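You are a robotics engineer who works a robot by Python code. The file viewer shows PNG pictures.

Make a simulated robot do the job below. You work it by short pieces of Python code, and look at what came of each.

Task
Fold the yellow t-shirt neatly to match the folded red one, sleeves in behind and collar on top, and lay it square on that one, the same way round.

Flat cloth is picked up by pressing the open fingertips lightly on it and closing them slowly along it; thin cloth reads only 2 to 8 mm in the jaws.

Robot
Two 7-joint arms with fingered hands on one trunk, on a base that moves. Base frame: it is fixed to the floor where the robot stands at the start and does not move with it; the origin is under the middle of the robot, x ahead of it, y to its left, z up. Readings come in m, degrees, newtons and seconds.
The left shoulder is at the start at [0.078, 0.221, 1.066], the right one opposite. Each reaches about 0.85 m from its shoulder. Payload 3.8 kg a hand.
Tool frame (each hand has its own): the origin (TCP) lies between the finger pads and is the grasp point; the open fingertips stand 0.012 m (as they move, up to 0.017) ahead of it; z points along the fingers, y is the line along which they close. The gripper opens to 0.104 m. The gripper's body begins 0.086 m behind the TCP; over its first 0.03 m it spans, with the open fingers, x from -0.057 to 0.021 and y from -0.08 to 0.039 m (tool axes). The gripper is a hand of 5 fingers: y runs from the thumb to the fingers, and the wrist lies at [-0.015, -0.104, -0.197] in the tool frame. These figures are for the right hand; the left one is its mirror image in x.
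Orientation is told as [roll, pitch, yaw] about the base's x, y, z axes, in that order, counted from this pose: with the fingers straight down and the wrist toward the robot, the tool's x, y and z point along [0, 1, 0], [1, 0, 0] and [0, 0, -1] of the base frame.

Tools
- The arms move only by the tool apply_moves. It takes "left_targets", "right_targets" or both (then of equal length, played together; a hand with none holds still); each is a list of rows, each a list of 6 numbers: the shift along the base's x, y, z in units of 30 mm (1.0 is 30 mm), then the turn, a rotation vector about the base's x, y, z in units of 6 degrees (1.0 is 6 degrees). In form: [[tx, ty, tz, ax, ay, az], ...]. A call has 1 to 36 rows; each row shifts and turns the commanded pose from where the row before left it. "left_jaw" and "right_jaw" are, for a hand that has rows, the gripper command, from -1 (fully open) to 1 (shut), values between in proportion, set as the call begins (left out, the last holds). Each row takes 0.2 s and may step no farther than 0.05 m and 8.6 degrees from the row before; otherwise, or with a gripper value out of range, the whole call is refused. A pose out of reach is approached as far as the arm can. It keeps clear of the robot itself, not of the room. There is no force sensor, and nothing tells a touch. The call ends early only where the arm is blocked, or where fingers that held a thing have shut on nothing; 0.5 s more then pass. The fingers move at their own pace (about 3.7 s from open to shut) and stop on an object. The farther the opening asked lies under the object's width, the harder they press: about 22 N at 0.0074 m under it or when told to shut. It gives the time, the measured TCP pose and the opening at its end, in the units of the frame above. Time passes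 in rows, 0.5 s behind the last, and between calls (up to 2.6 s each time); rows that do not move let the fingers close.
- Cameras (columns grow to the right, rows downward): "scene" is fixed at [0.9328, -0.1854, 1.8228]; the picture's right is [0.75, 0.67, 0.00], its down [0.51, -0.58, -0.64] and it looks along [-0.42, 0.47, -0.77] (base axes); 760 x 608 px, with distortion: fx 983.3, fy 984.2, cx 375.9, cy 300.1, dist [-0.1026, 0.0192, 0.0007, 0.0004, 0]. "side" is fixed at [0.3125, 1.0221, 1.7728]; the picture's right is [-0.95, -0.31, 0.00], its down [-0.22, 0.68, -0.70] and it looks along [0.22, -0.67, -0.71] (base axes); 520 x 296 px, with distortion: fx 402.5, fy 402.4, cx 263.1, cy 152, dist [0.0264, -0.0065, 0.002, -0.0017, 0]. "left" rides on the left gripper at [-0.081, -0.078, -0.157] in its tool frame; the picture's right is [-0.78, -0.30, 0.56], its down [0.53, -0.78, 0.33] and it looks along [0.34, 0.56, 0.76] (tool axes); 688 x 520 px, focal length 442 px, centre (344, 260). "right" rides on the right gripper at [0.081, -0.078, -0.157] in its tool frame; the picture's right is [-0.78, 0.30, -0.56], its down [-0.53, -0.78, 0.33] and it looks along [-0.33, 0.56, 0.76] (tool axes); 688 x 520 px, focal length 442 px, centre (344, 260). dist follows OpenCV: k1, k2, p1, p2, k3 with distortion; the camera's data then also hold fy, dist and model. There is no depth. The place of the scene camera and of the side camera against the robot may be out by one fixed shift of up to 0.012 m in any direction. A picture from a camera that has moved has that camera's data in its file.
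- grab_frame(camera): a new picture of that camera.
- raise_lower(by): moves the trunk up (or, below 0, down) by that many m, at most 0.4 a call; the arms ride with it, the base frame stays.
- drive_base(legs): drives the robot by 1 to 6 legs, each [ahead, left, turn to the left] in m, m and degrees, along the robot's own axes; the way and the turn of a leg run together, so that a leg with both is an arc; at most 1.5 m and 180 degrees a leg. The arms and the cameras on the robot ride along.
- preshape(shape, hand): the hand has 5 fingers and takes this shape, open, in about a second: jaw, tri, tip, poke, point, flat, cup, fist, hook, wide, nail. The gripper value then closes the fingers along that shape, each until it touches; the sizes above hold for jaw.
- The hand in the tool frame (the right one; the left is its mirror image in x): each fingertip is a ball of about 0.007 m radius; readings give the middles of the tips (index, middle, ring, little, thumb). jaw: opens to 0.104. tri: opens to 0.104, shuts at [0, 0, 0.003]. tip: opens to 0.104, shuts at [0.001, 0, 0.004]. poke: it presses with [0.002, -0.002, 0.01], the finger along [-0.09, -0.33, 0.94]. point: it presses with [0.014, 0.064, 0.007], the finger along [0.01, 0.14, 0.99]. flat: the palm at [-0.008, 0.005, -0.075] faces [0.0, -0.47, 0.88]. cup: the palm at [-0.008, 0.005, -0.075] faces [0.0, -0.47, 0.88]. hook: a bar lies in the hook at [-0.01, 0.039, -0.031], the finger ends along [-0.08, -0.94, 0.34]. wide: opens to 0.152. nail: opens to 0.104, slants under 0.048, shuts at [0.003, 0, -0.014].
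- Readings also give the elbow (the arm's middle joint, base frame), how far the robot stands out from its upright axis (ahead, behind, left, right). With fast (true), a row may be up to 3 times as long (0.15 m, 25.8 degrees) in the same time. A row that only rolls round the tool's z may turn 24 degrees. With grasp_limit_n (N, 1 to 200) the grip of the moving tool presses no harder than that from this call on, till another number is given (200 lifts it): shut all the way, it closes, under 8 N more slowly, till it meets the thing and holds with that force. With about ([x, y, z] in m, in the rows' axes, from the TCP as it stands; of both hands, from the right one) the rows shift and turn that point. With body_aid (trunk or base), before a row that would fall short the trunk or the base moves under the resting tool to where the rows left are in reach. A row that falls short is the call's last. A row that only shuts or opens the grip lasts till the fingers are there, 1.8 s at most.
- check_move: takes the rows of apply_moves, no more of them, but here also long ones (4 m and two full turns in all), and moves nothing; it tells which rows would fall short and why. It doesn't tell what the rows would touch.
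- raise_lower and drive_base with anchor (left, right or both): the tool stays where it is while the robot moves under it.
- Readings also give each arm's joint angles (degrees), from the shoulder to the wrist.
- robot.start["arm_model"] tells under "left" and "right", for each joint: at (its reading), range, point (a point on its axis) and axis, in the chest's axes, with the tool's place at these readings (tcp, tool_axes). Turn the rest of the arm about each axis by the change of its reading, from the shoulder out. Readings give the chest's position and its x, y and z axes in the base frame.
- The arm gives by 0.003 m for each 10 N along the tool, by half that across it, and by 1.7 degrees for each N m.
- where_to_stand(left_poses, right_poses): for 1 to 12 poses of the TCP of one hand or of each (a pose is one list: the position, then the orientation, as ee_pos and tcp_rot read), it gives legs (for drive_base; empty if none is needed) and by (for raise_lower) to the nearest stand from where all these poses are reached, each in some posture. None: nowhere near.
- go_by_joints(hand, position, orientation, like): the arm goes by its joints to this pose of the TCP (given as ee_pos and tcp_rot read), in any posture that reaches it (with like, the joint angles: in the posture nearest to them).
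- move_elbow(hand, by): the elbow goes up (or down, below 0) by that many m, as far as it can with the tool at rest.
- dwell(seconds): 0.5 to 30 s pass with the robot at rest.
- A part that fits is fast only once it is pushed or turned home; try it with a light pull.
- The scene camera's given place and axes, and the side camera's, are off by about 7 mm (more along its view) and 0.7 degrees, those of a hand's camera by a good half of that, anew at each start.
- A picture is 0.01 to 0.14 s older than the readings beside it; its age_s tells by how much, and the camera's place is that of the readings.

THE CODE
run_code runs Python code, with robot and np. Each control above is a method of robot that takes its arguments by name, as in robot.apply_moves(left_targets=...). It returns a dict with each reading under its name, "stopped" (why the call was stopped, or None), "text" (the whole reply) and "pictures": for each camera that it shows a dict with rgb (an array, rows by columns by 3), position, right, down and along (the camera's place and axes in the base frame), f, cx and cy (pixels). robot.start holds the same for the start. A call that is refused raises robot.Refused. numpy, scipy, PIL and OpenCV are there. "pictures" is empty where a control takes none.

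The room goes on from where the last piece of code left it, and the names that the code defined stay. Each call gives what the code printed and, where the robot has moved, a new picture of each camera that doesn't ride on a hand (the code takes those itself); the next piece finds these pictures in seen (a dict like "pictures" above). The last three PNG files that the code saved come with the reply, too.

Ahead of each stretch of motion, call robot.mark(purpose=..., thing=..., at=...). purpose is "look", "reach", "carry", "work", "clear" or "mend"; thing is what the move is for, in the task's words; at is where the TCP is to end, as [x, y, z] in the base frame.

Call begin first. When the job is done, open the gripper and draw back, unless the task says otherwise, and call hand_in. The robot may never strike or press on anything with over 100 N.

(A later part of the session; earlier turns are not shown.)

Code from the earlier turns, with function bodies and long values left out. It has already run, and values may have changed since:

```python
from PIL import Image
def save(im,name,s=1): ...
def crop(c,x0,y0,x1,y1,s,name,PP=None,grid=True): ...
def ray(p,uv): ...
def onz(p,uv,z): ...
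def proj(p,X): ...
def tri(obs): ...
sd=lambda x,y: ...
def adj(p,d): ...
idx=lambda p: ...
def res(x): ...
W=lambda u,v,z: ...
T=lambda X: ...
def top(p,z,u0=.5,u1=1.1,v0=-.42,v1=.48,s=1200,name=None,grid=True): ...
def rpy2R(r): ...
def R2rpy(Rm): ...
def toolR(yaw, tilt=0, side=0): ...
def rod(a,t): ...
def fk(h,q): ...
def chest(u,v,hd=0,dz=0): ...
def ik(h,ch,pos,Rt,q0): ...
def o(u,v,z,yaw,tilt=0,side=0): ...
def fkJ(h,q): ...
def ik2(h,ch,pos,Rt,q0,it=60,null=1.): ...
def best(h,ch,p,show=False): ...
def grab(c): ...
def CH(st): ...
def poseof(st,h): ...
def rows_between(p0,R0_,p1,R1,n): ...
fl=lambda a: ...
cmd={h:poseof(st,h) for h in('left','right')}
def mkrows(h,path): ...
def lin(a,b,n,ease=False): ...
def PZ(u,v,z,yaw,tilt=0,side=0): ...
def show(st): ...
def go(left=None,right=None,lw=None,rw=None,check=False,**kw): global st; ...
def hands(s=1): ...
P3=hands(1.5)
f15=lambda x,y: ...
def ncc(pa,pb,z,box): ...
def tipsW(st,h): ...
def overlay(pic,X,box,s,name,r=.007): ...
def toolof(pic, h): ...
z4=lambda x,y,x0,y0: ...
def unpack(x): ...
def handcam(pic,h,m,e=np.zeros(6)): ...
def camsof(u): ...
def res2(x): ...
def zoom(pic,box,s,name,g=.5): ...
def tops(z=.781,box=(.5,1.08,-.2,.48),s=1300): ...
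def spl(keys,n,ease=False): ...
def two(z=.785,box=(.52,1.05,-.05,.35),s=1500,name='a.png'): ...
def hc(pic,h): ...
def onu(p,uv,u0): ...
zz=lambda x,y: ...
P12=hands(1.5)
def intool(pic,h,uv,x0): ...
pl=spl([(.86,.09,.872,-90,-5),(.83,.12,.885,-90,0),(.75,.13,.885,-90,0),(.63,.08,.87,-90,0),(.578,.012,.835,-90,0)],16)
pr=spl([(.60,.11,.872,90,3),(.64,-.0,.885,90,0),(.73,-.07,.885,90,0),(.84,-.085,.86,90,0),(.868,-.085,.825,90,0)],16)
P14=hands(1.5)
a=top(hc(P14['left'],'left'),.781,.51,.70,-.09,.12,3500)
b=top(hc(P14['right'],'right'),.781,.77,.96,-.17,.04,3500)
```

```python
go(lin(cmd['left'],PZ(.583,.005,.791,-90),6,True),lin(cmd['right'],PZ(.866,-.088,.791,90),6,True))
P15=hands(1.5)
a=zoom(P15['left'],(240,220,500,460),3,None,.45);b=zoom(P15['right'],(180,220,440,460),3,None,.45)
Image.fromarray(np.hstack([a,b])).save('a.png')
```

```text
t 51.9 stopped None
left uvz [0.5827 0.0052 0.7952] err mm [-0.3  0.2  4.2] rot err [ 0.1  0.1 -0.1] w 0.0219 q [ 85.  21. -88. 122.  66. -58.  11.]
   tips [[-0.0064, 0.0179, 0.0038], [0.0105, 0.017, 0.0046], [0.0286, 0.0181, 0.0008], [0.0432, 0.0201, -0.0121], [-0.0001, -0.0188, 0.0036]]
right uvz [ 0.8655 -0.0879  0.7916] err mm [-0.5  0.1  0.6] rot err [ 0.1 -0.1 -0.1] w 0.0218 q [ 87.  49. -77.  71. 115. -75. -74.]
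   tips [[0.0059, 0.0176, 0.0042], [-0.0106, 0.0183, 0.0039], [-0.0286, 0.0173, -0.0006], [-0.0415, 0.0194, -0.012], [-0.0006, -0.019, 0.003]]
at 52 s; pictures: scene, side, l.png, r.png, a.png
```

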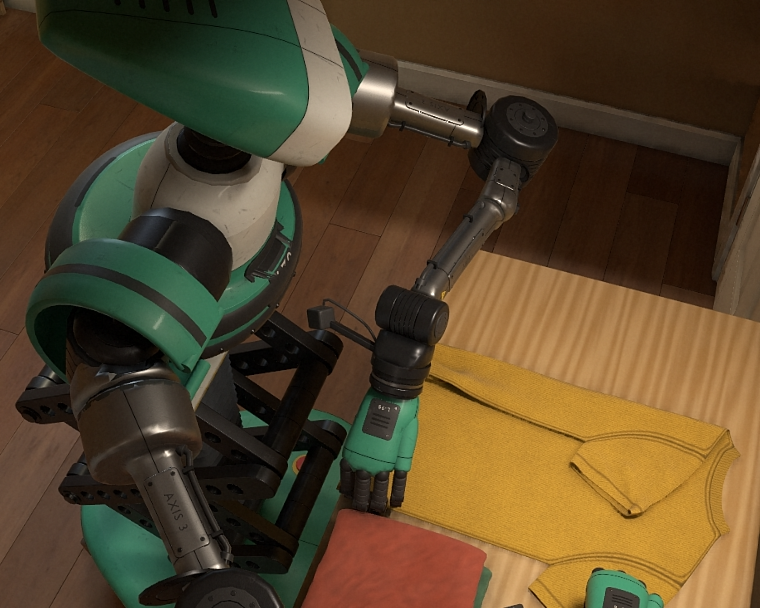

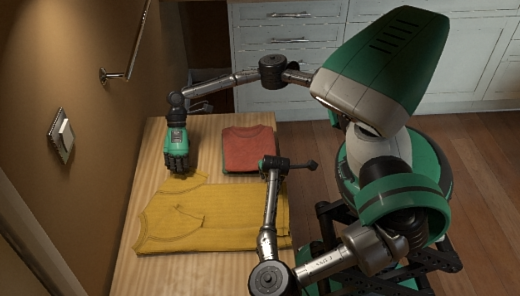

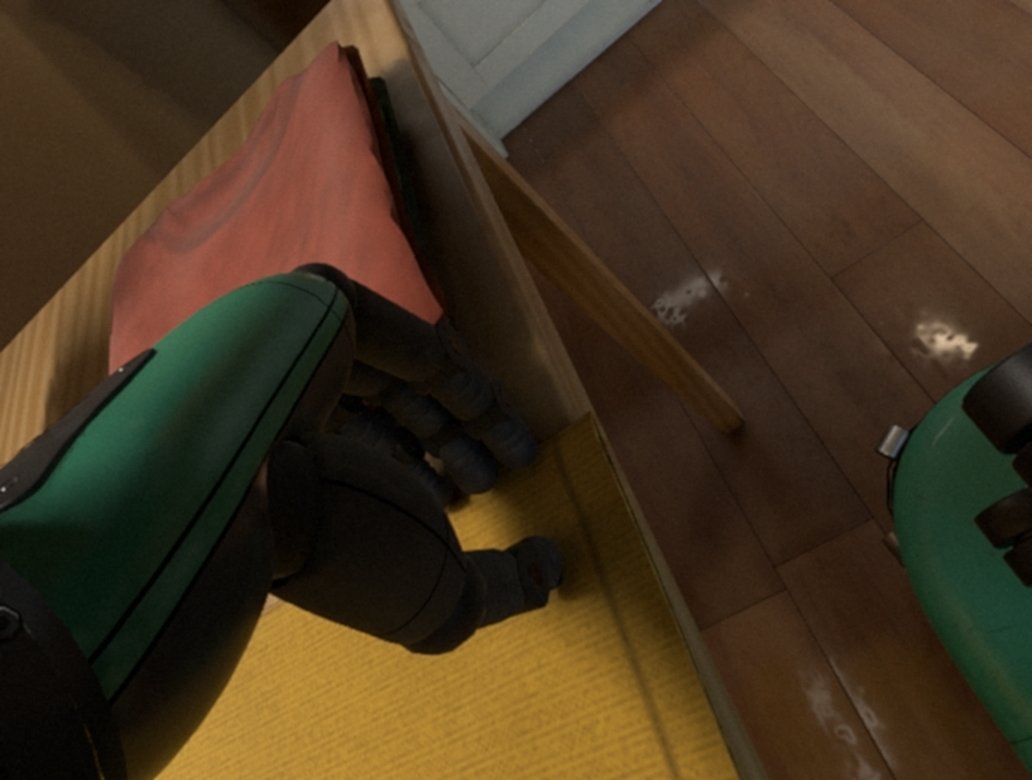

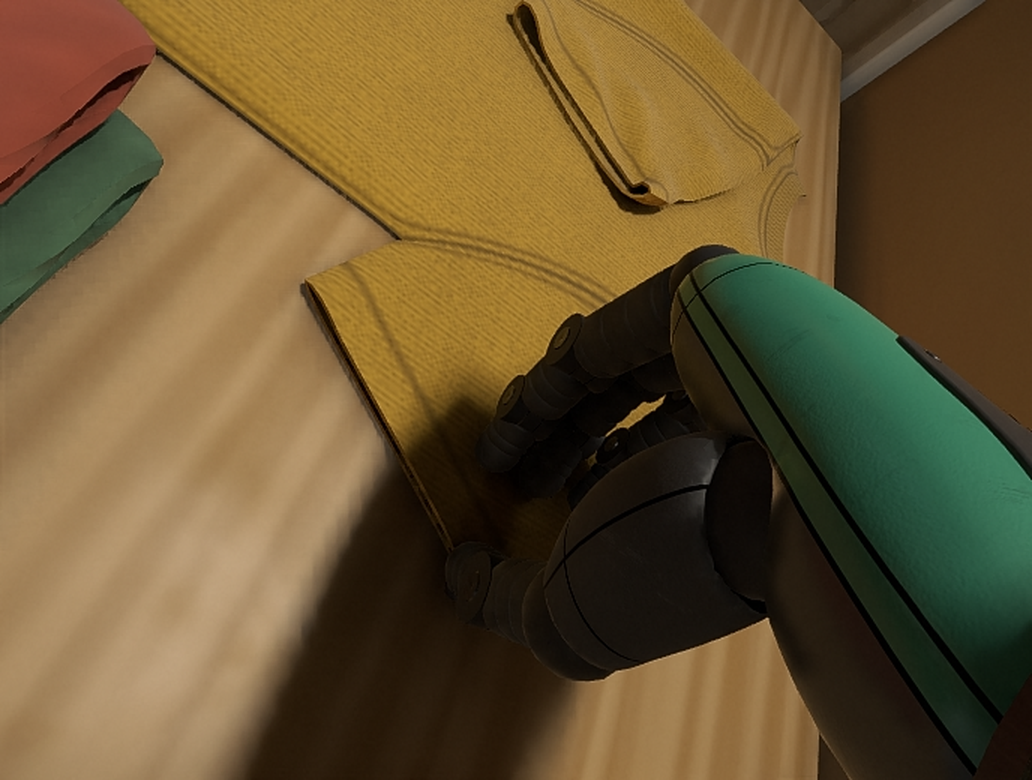

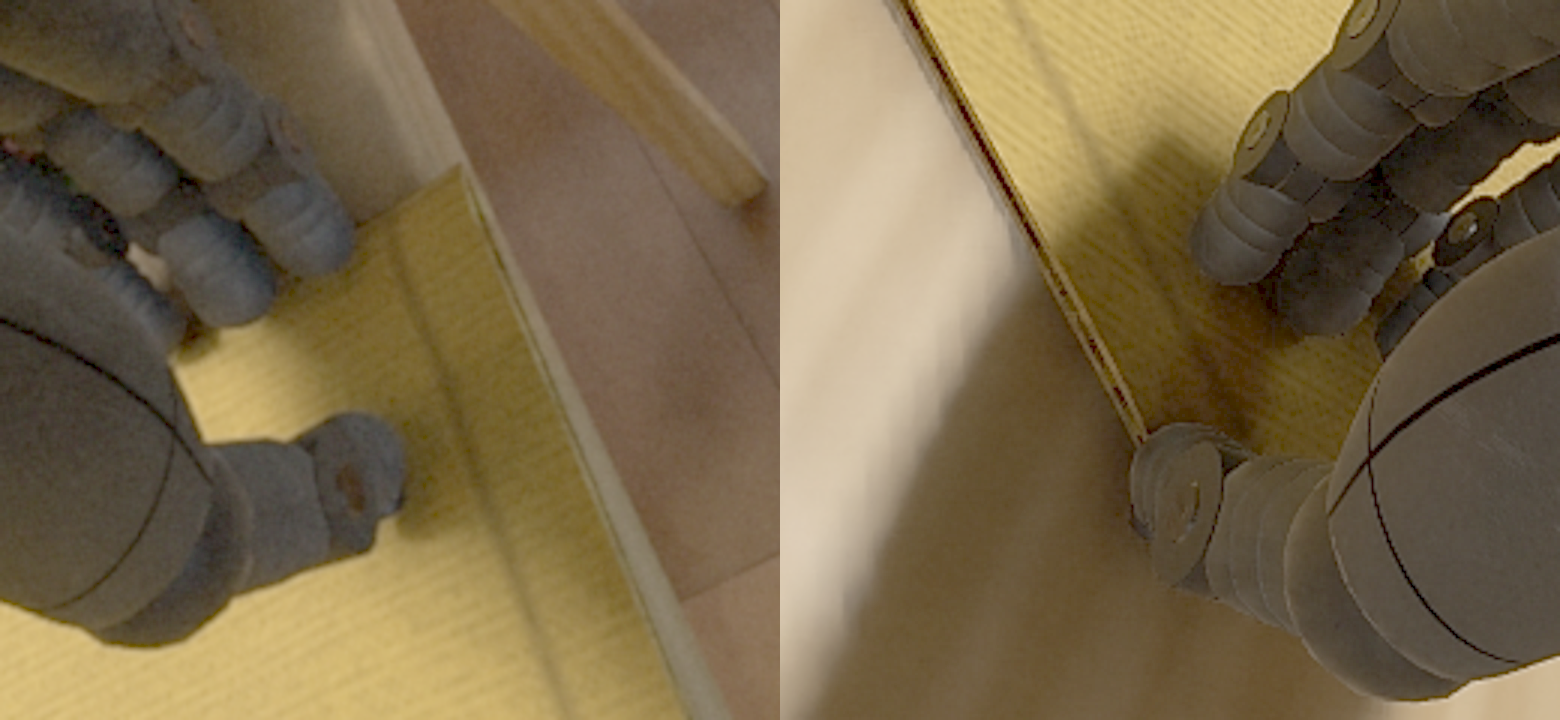

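```python
robot.mark(purpose="work",thing="yellow t-shirt, pinch right sleeve and hem corner",at=fl(W(.866,-.079,.789)))
pl=[PZ(.583,.005+.009*min(1,i/4),.7922,-90) for i in range(1,8)]
pr=[PZ(.866,-.088+.009*min(1,i/4),.7885,90) for i in range(1,8)]
go(pl,pr,lw=0,rw=0)
def pinch(PP,name='a.png'):
    a=zoom(PP['left'],(240,230,520,470),3,None,.45);b=zoom(PP['right'],(170,230,450,470),3,None,.45)
    Image.fromarray(np.hstack([a,b])).save(name)
P16=hands(1);pinch(P16)
```

```text
t 53.8 stopped None
left uvz [0.5826 0.0141 0.7951] err mm [-0.4  0.1  2.9] rot err [-0.1 -0.2 -0.1] w 0.0 q [ 84.  23. -88. 124.  66. -58.  10.]
   tips [[-0.0074, 0.0006, 0.0033], [0.0113, 0.0044, 0.0032], [0.0277, 0.0, 0.0007], [0.0427, 0.0027, -0.0122], [0.0017, -0.0019, 0.0033]]
right uvz [ 0.8647 -0.0791  0.7914] err mm [-1.3 -0.1  2.9] rot err [ 0.2 -0.  -0.1] w 0.0 q [ 87.  49. -77.  72. 115. -74. -73.]
   tips [[0.0045, 0.0043, 0.0042], [-0.0112, 0.0029, 0.0029], [-0.028, -0.0007, 0.0015], [-0.0425, 0.0016, -0.0121], [-0.0029, 0.0006, 0.0019]]
at 54 s; pictures: scene, side, l.png, r.png, a.png
```

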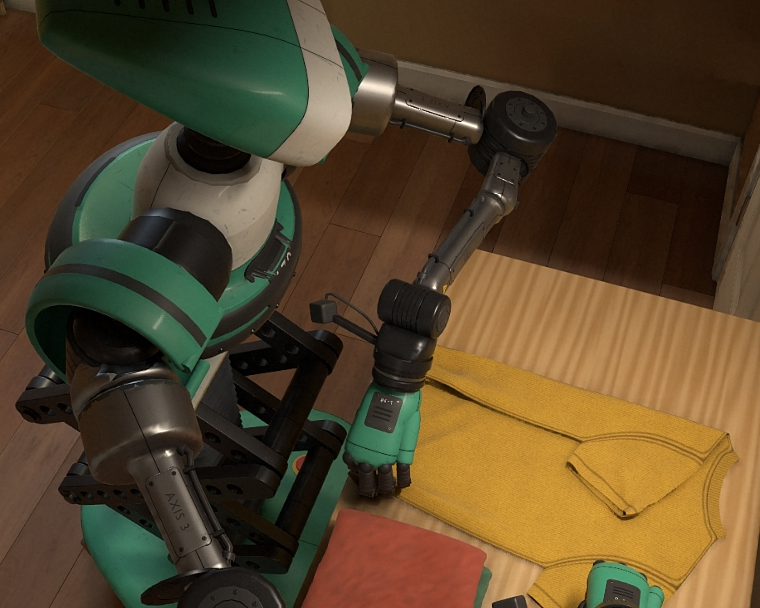

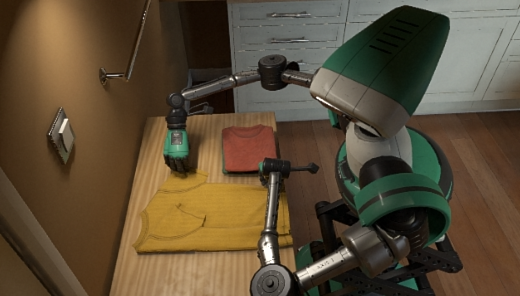

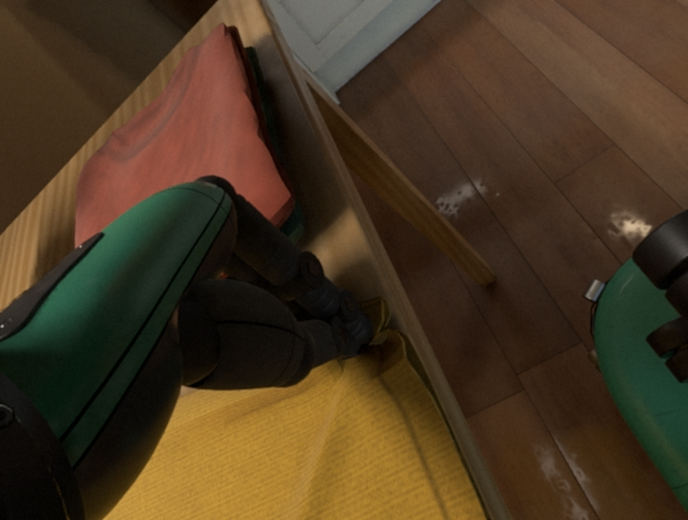

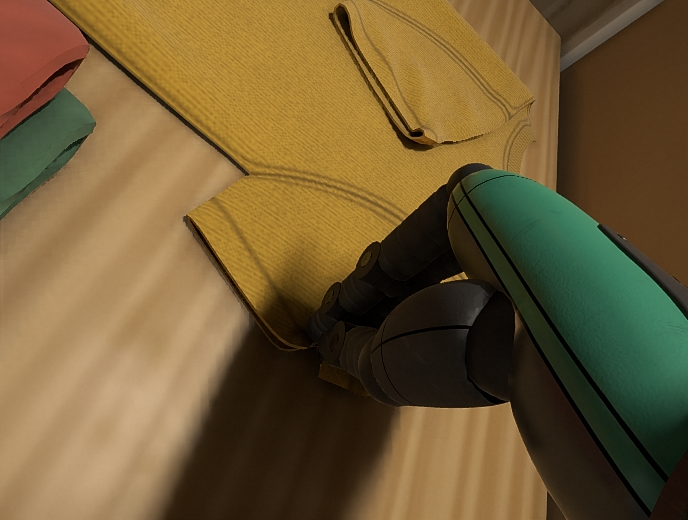

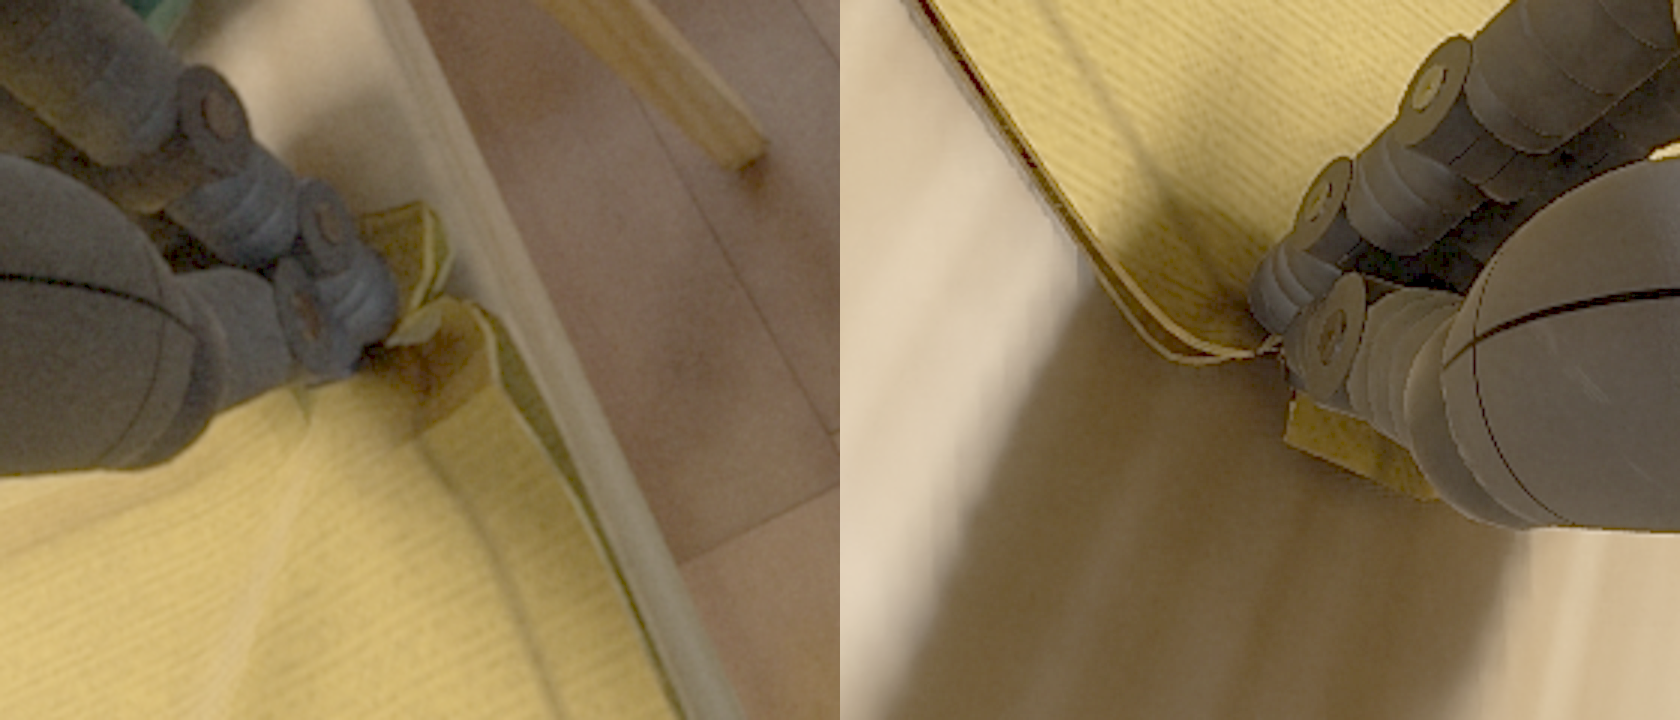

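```python
robot.mark(purpose="work",thing="yellow t-shirt, fold right side in",at=fl(W(.872,.178,.805)))
pr=spl([(.866,-.079,.7885,90,0),(.866,-.064,.83,90,0),(.868,-.018,.878,90,-3),(.870,.046,.902,90,-8)],11)
pl=spl([(.583,.014,.7922,-90,0),(.583,.018,.808,-90,0),(.583,.032,.824,-90,4),(.584,.052,.832,-90,10)],11)
go(pl,pr)
P17=hands(1.5);sc,sd_=two()
```

```text
t 56.6 stopped None
left uvz [0.5847 0.0529 0.832 ] err mm [0.7 0.9 0. ] rot err [ 0.  0. -0.] w 0.0 q [ 83.  39. -83. 134.  71. -50.   4.]
   tips [[-0.0086, -0.0002, 0.0035], [0.011, 0.0052, 0.0052], [0.0277, 0.0, 0.0007], [0.0427, 0.0027, -0.0122], [0.0006, -0.0008, 0.0029]]
right uvz [0.8698 0.0464 0.9026] err mm [-0.2  0.4  0.6] rot err [-0.1 -0.  -0. ] w 0.0 q [103.  33. -80.  74. 109. -80. -50.]
   tips [[0.0073, 0.0018, 0.0038], [-0.0114, 0.0025, 0.0033], [-0.0283, 0.0033, 0.0014], [-0.0434, 0.0055, -0.012], [-0.0013, -0.0057, 0.0024]]
at 58 s; pictures: scene, side, l.png, r.png, a.png
```

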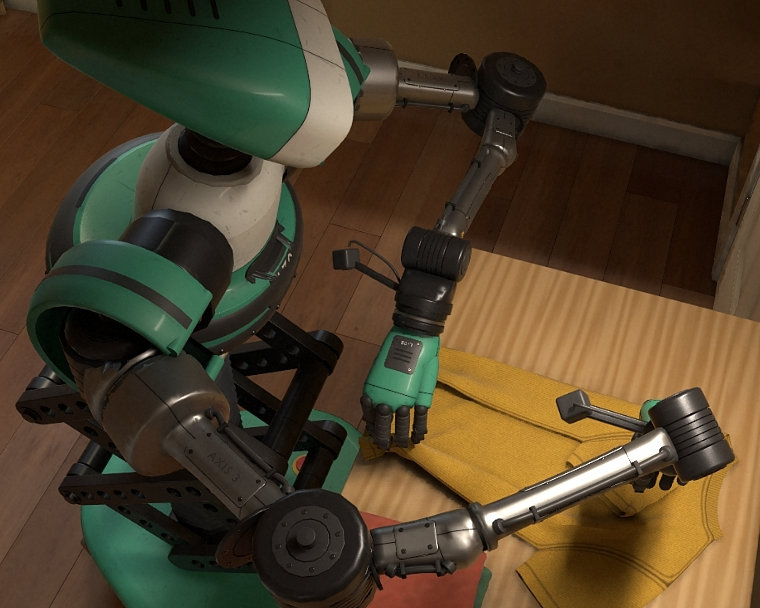

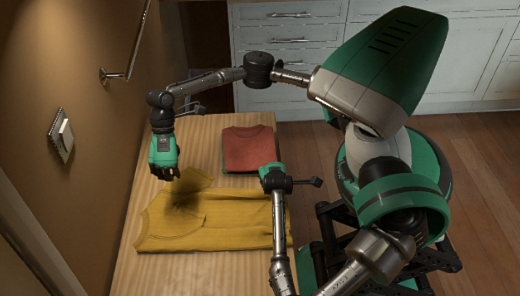

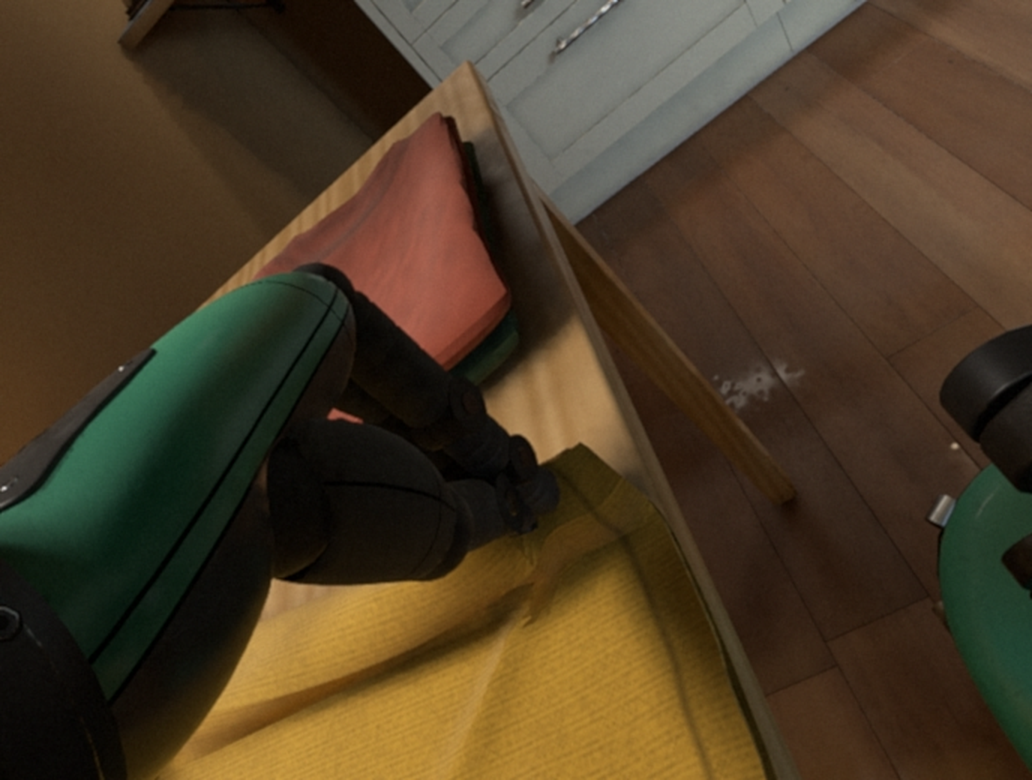

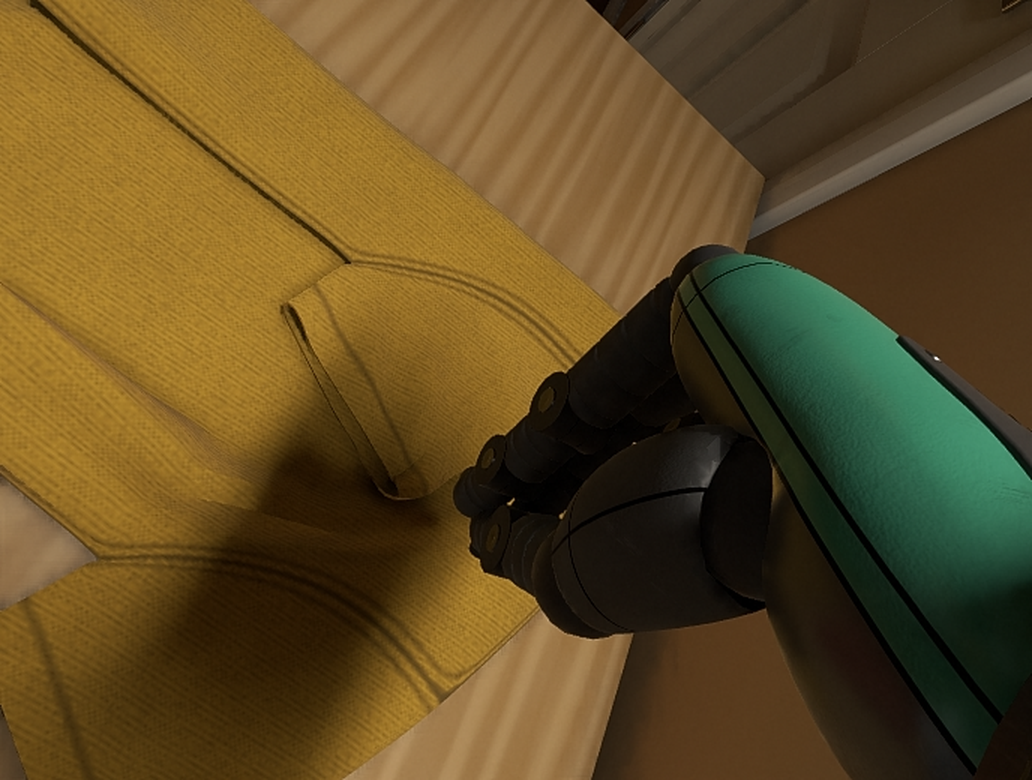

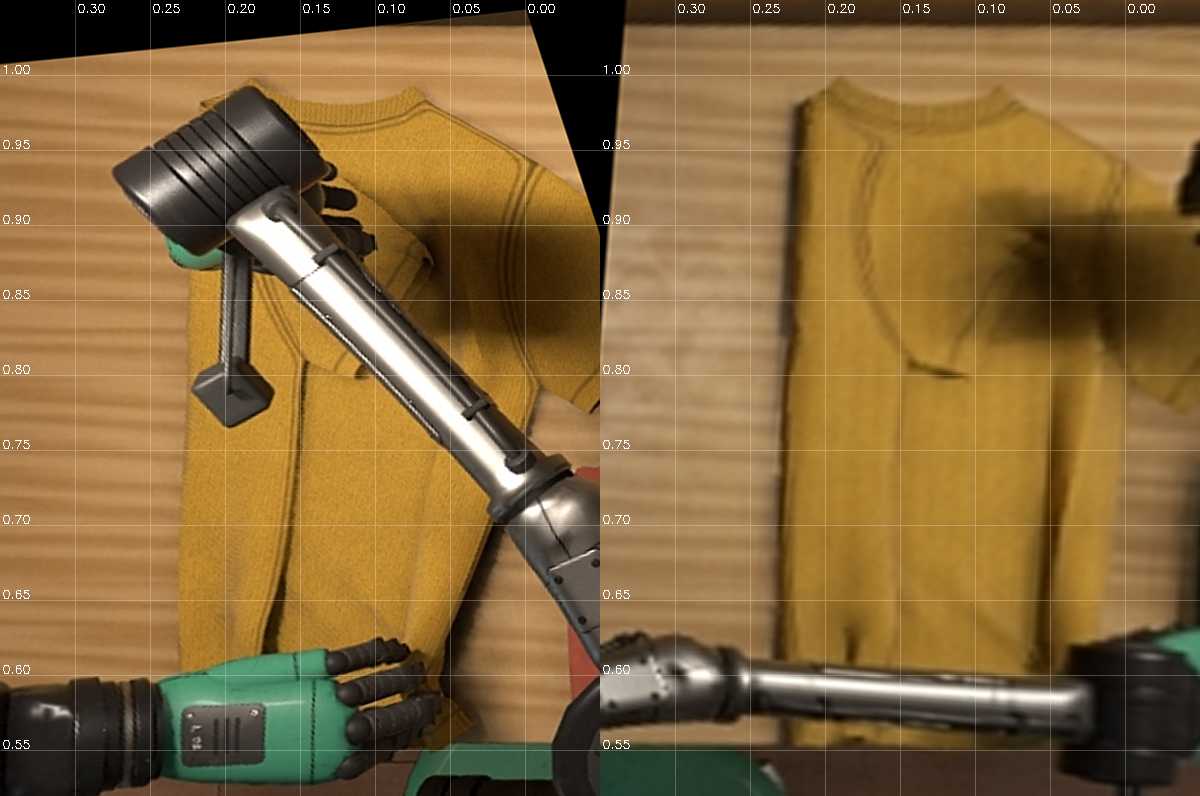

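```python
robot.mark(purpose="mend",thing="yellow t-shirt, grasp the right sleeve again",at=fl(W(.84,-.07,.789)))
pr=spl([(.870,.046,.902,90,-8),(.86,-.01,.885,90,-3),(.845,-.06,.855,90,0),(.84,-.07,.825,90,0)],9)
go(None,pr,rw=.034)
P18=hands(1.5)
top(hc(P18['right'],'right'),.782,.72,.98,-.16,.10,3500,'a.png');
```

```text
t 60.0 stopped None
left uvz [0.5846 0.0525 0.8319] err mm [ 0.6  0.5 -0.1] rot err [ 0.1  0.  -0. ] w 0.0 q [ 83.  39. -84. 134.  71. -50.   4.]
   tips [[-0.0086, -0.0002, 0.0035], [0.011, 0.0052, 0.0052], [0.0277, 0.0, 0.0007], [0.0427, 0.0027, -0.0122], [0.0006, -0.0008, 0.0029]]
right uvz [ 0.8393 -0.0699  0.8249] err mm [-0.7  0.1 -0.1] rot err [-0.3  0.1 -0.1] w 0.0354 q [ 89.  54. -76.  82. 114. -74. -66.]
   tips [[0.0052, 0.0242, 0.0046], [-0.0104, 0.0246, 0.0038], [-0.0268, 0.024, 0.0005], [-0.0429, 0.0268, -0.0122], [0.0001, -0.0252, 0.0037]]
at 60 s; pictures: scene, side, l.png, r.png, a.png
```

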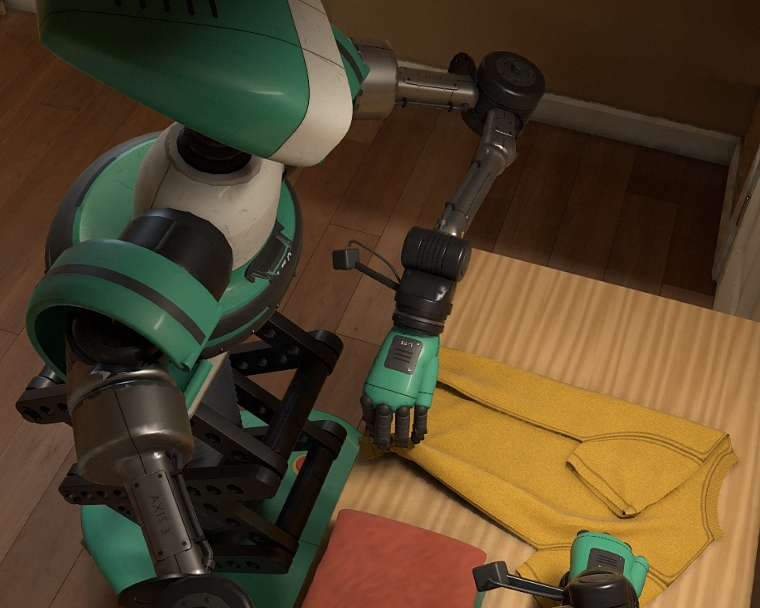

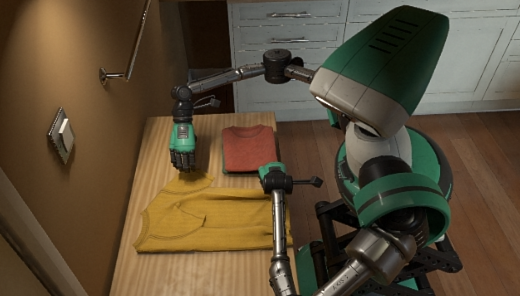

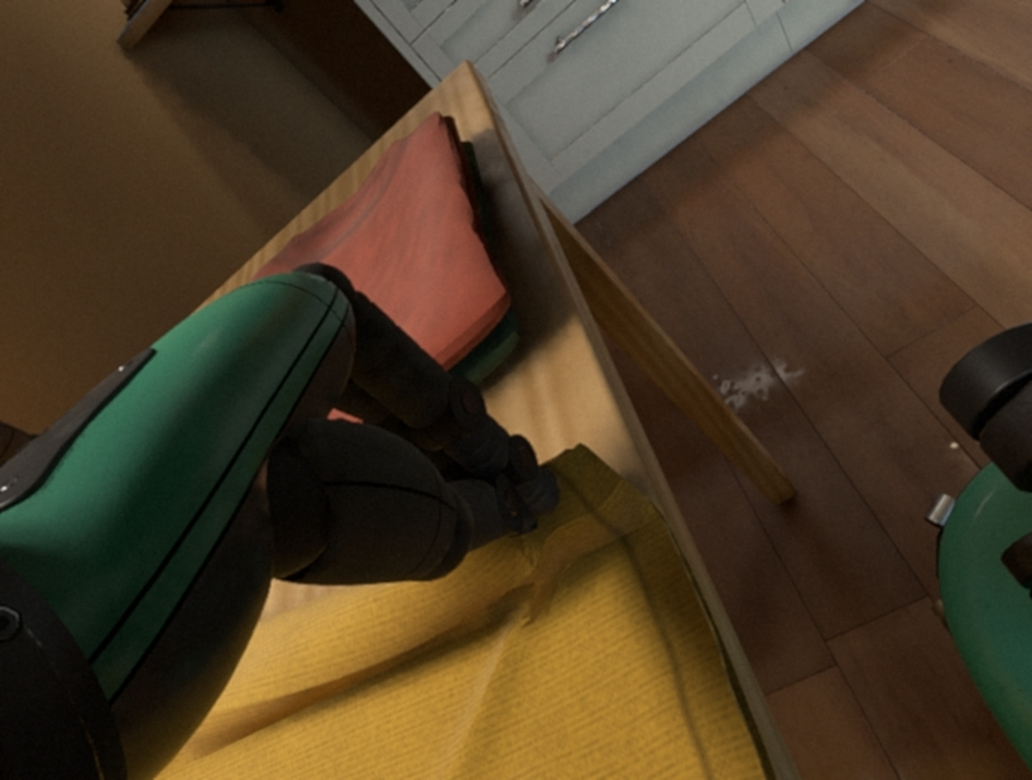

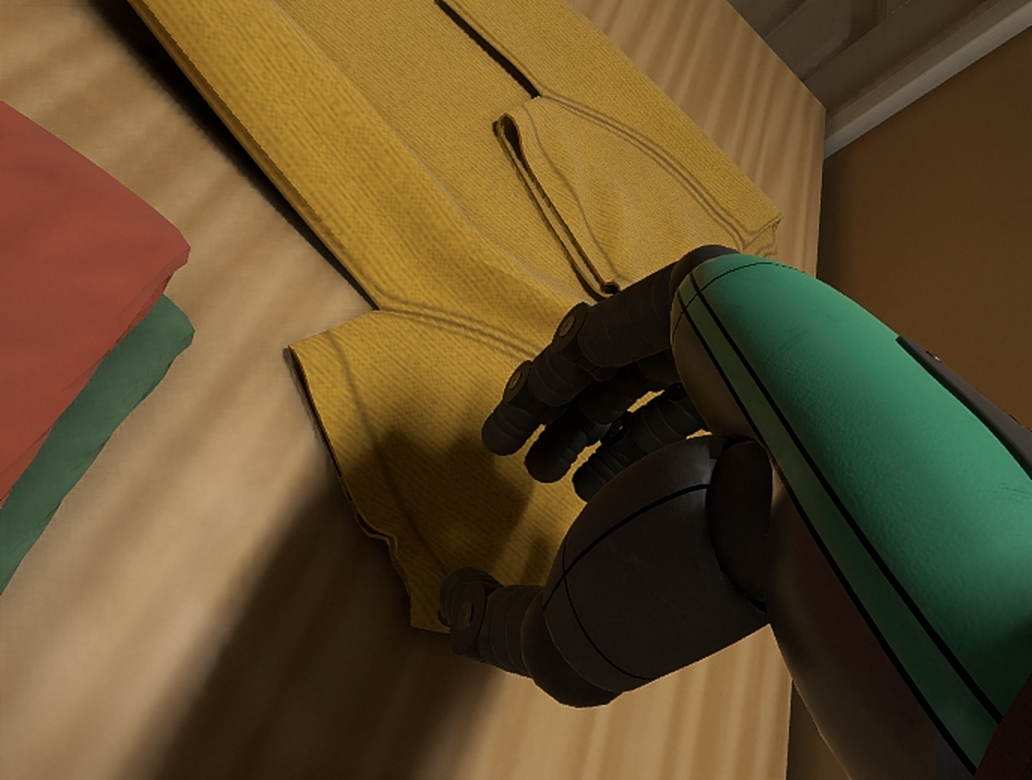

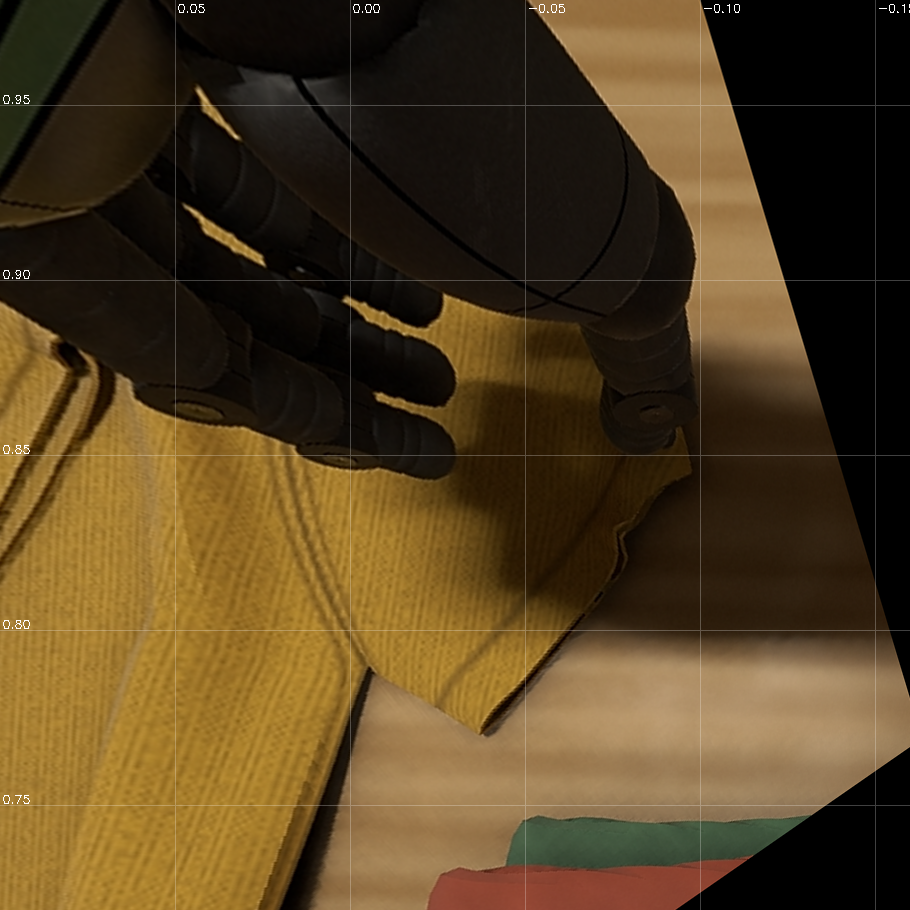

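```python
go(None,lin(cmd['right'],PZ(.848,-.068,.7885,90),6,True),rw=.029)
P19=hands(1)
pr=[PZ(.848,-.068+.012*min(1,i/5),.7885,90) for i in range(1,9)]
go(None,pr,rw=0)
P20=hands(1)
Image.fromarray(np.hstack([zoom(P19['right'],(170,230,450,470),3,None,.45),zoom(P20['right'],(170,230,450,470),3,None,.45)])).save('a.png')
```

```text
t 61.6 stopped None
left uvz [0.5843 0.0525 0.832 ] err mm [0.3 0.5 0. ] rot err [ 0.1 -0.1  0. ] w 0.0 q [ 83.  39. -84. 134.  70. -50.   4.]
   tips [[-0.0086, -0.0002, 0.0035], [0.011, 0.0052, 0.0052], [0.0277, 0.0, 0.0007], [0.0427, 0.0027, -0.0122], [0.0006, -0.0008, 0.0029]]
right uvz [ 0.8471 -0.0677  0.7917] err mm [-0.9  0.3  3.2] rot err [-0.1  0.1 -0.1] w 0.0282 q [ 86.  51. -76.  79. 113. -72. -69.]
   tips [[0.0058, 0.0213, 0.004], [-0.0112, 0.021, 0.0035], [-0.0271, 0.0222, 0.0004], [-0.0424, 0.0242, -0.0118], [0.0015, -0.0216, 0.0023]]
t 63.5 stopped None
left uvz [0.584  0.0525 0.832 ] err mm [-0.   0.5  0. ] rot err [ 0.1 -0.1  0. ] w 0.0 q [ 83.  39. -84. 134.  70. -50.   4.]
   tips [[-0.0086, -0.0002, 0.0035], [0.011, 0.0052, 0.0052], [0.0277, 0.0, 0.0007], [0.0427, 0.0027, -0.0122], [0.0006, -0.0008, 0.0029]]
right uvz [ 0.8483 -0.0564  0.7918] err mm [ 0.3 -0.4  3.3] rot err [-0.3 -0.1 -0.2] w 0.0 q [ 87.  50. -78.  79. 114. -71. -68.]
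   tips [[0.0071, 0.0033, 0.005], [-0.01, 0.0031, 0.0037], [-0.0277, -0.0012, 0.0002], [-0.0422, 0.0015, -0.0122], [0.0, -0.0088, 0.0035]]
at 64 s; pictures: scene, side, l.png, r.png, a.png
```

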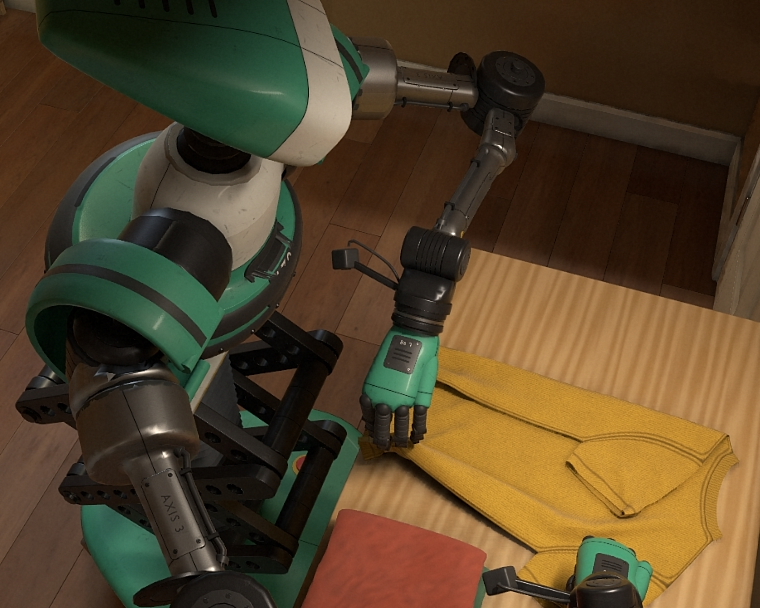

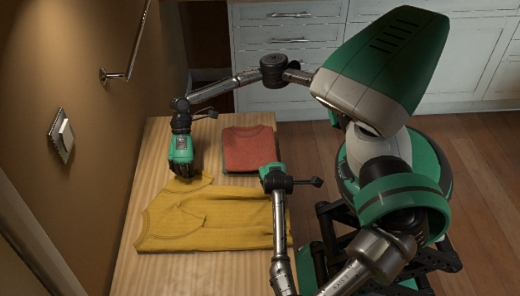

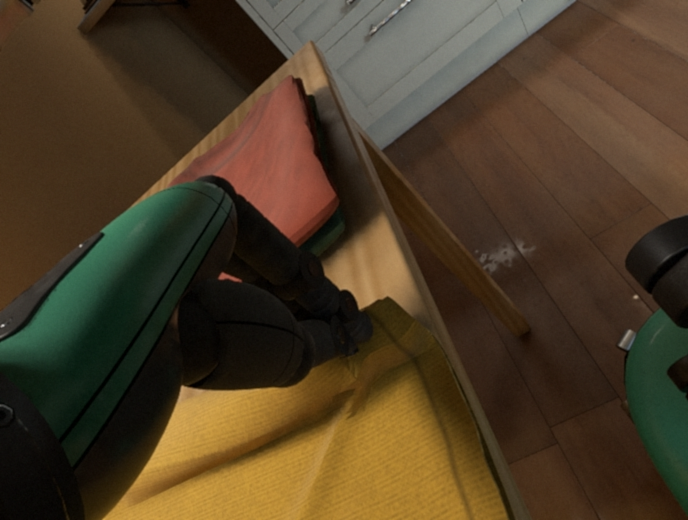

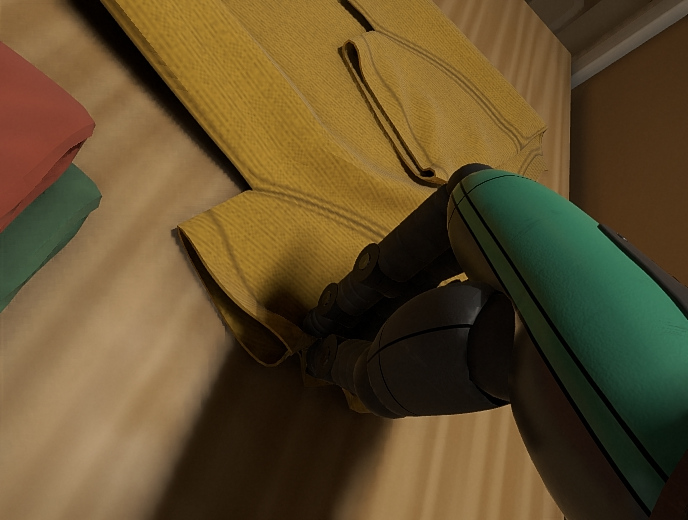

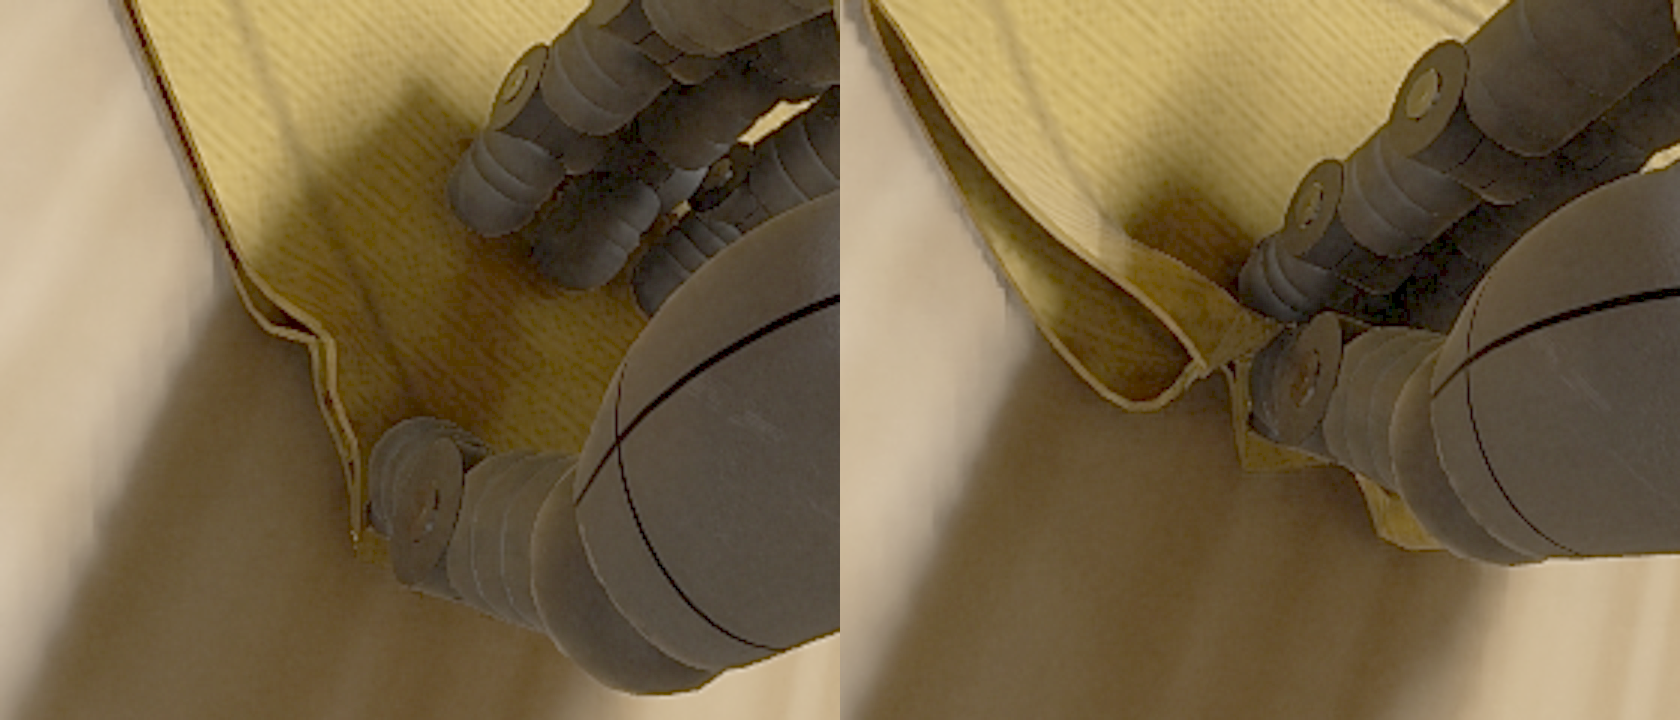

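```python
robot.mark(purpose="work",thing="yellow t-shirt, fold right side in",at=fl(W(.882,.167,.807)))
pr=spl([(.848,-.056,.7885,90,0),(.856,-.052,.835,90,0),(.868,-.012,.882,90,-3),(.876,.046,.903,90,-8)],11)
go(None,pr)
P21=hands(1.5);sc,sd_=two()
```

```text
t 66.3 stopped None
left uvz [0.5843 0.0527 0.832 ] err mm [0.3 0.7 0. ] rot err [ 0.1  0.  -0. ] w 0.0 q [ 83.  39. -84. 134.  70. -50.   4.]
   tips [[-0.0086, -0.0002, 0.0035], [0.011, 0.0052, 0.0052], [0.0277, 0.0, 0.0007], [0.0427, 0.0027, -0.0122], [0.0006, -0.0008, 0.0029]]
right uvz [0.8754 0.046  0.9038] err mm [-0.6 -0.   0.8] rot err [ 0.  0. -0.] w 0.0 q [102.  32. -79.  72. 107. -81. -50.]
   tips [[0.0071, 0.0033, 0.005], [-0.01, 0.0031, 0.0037], [-0.0277, -0.0012, 0.0002], [-0.0422, 0.0015, -0.0122], [0.0, -0.0088, 0.0035]]
at 67 s; pictures: scene, side, l.png, r.png, a.png
```

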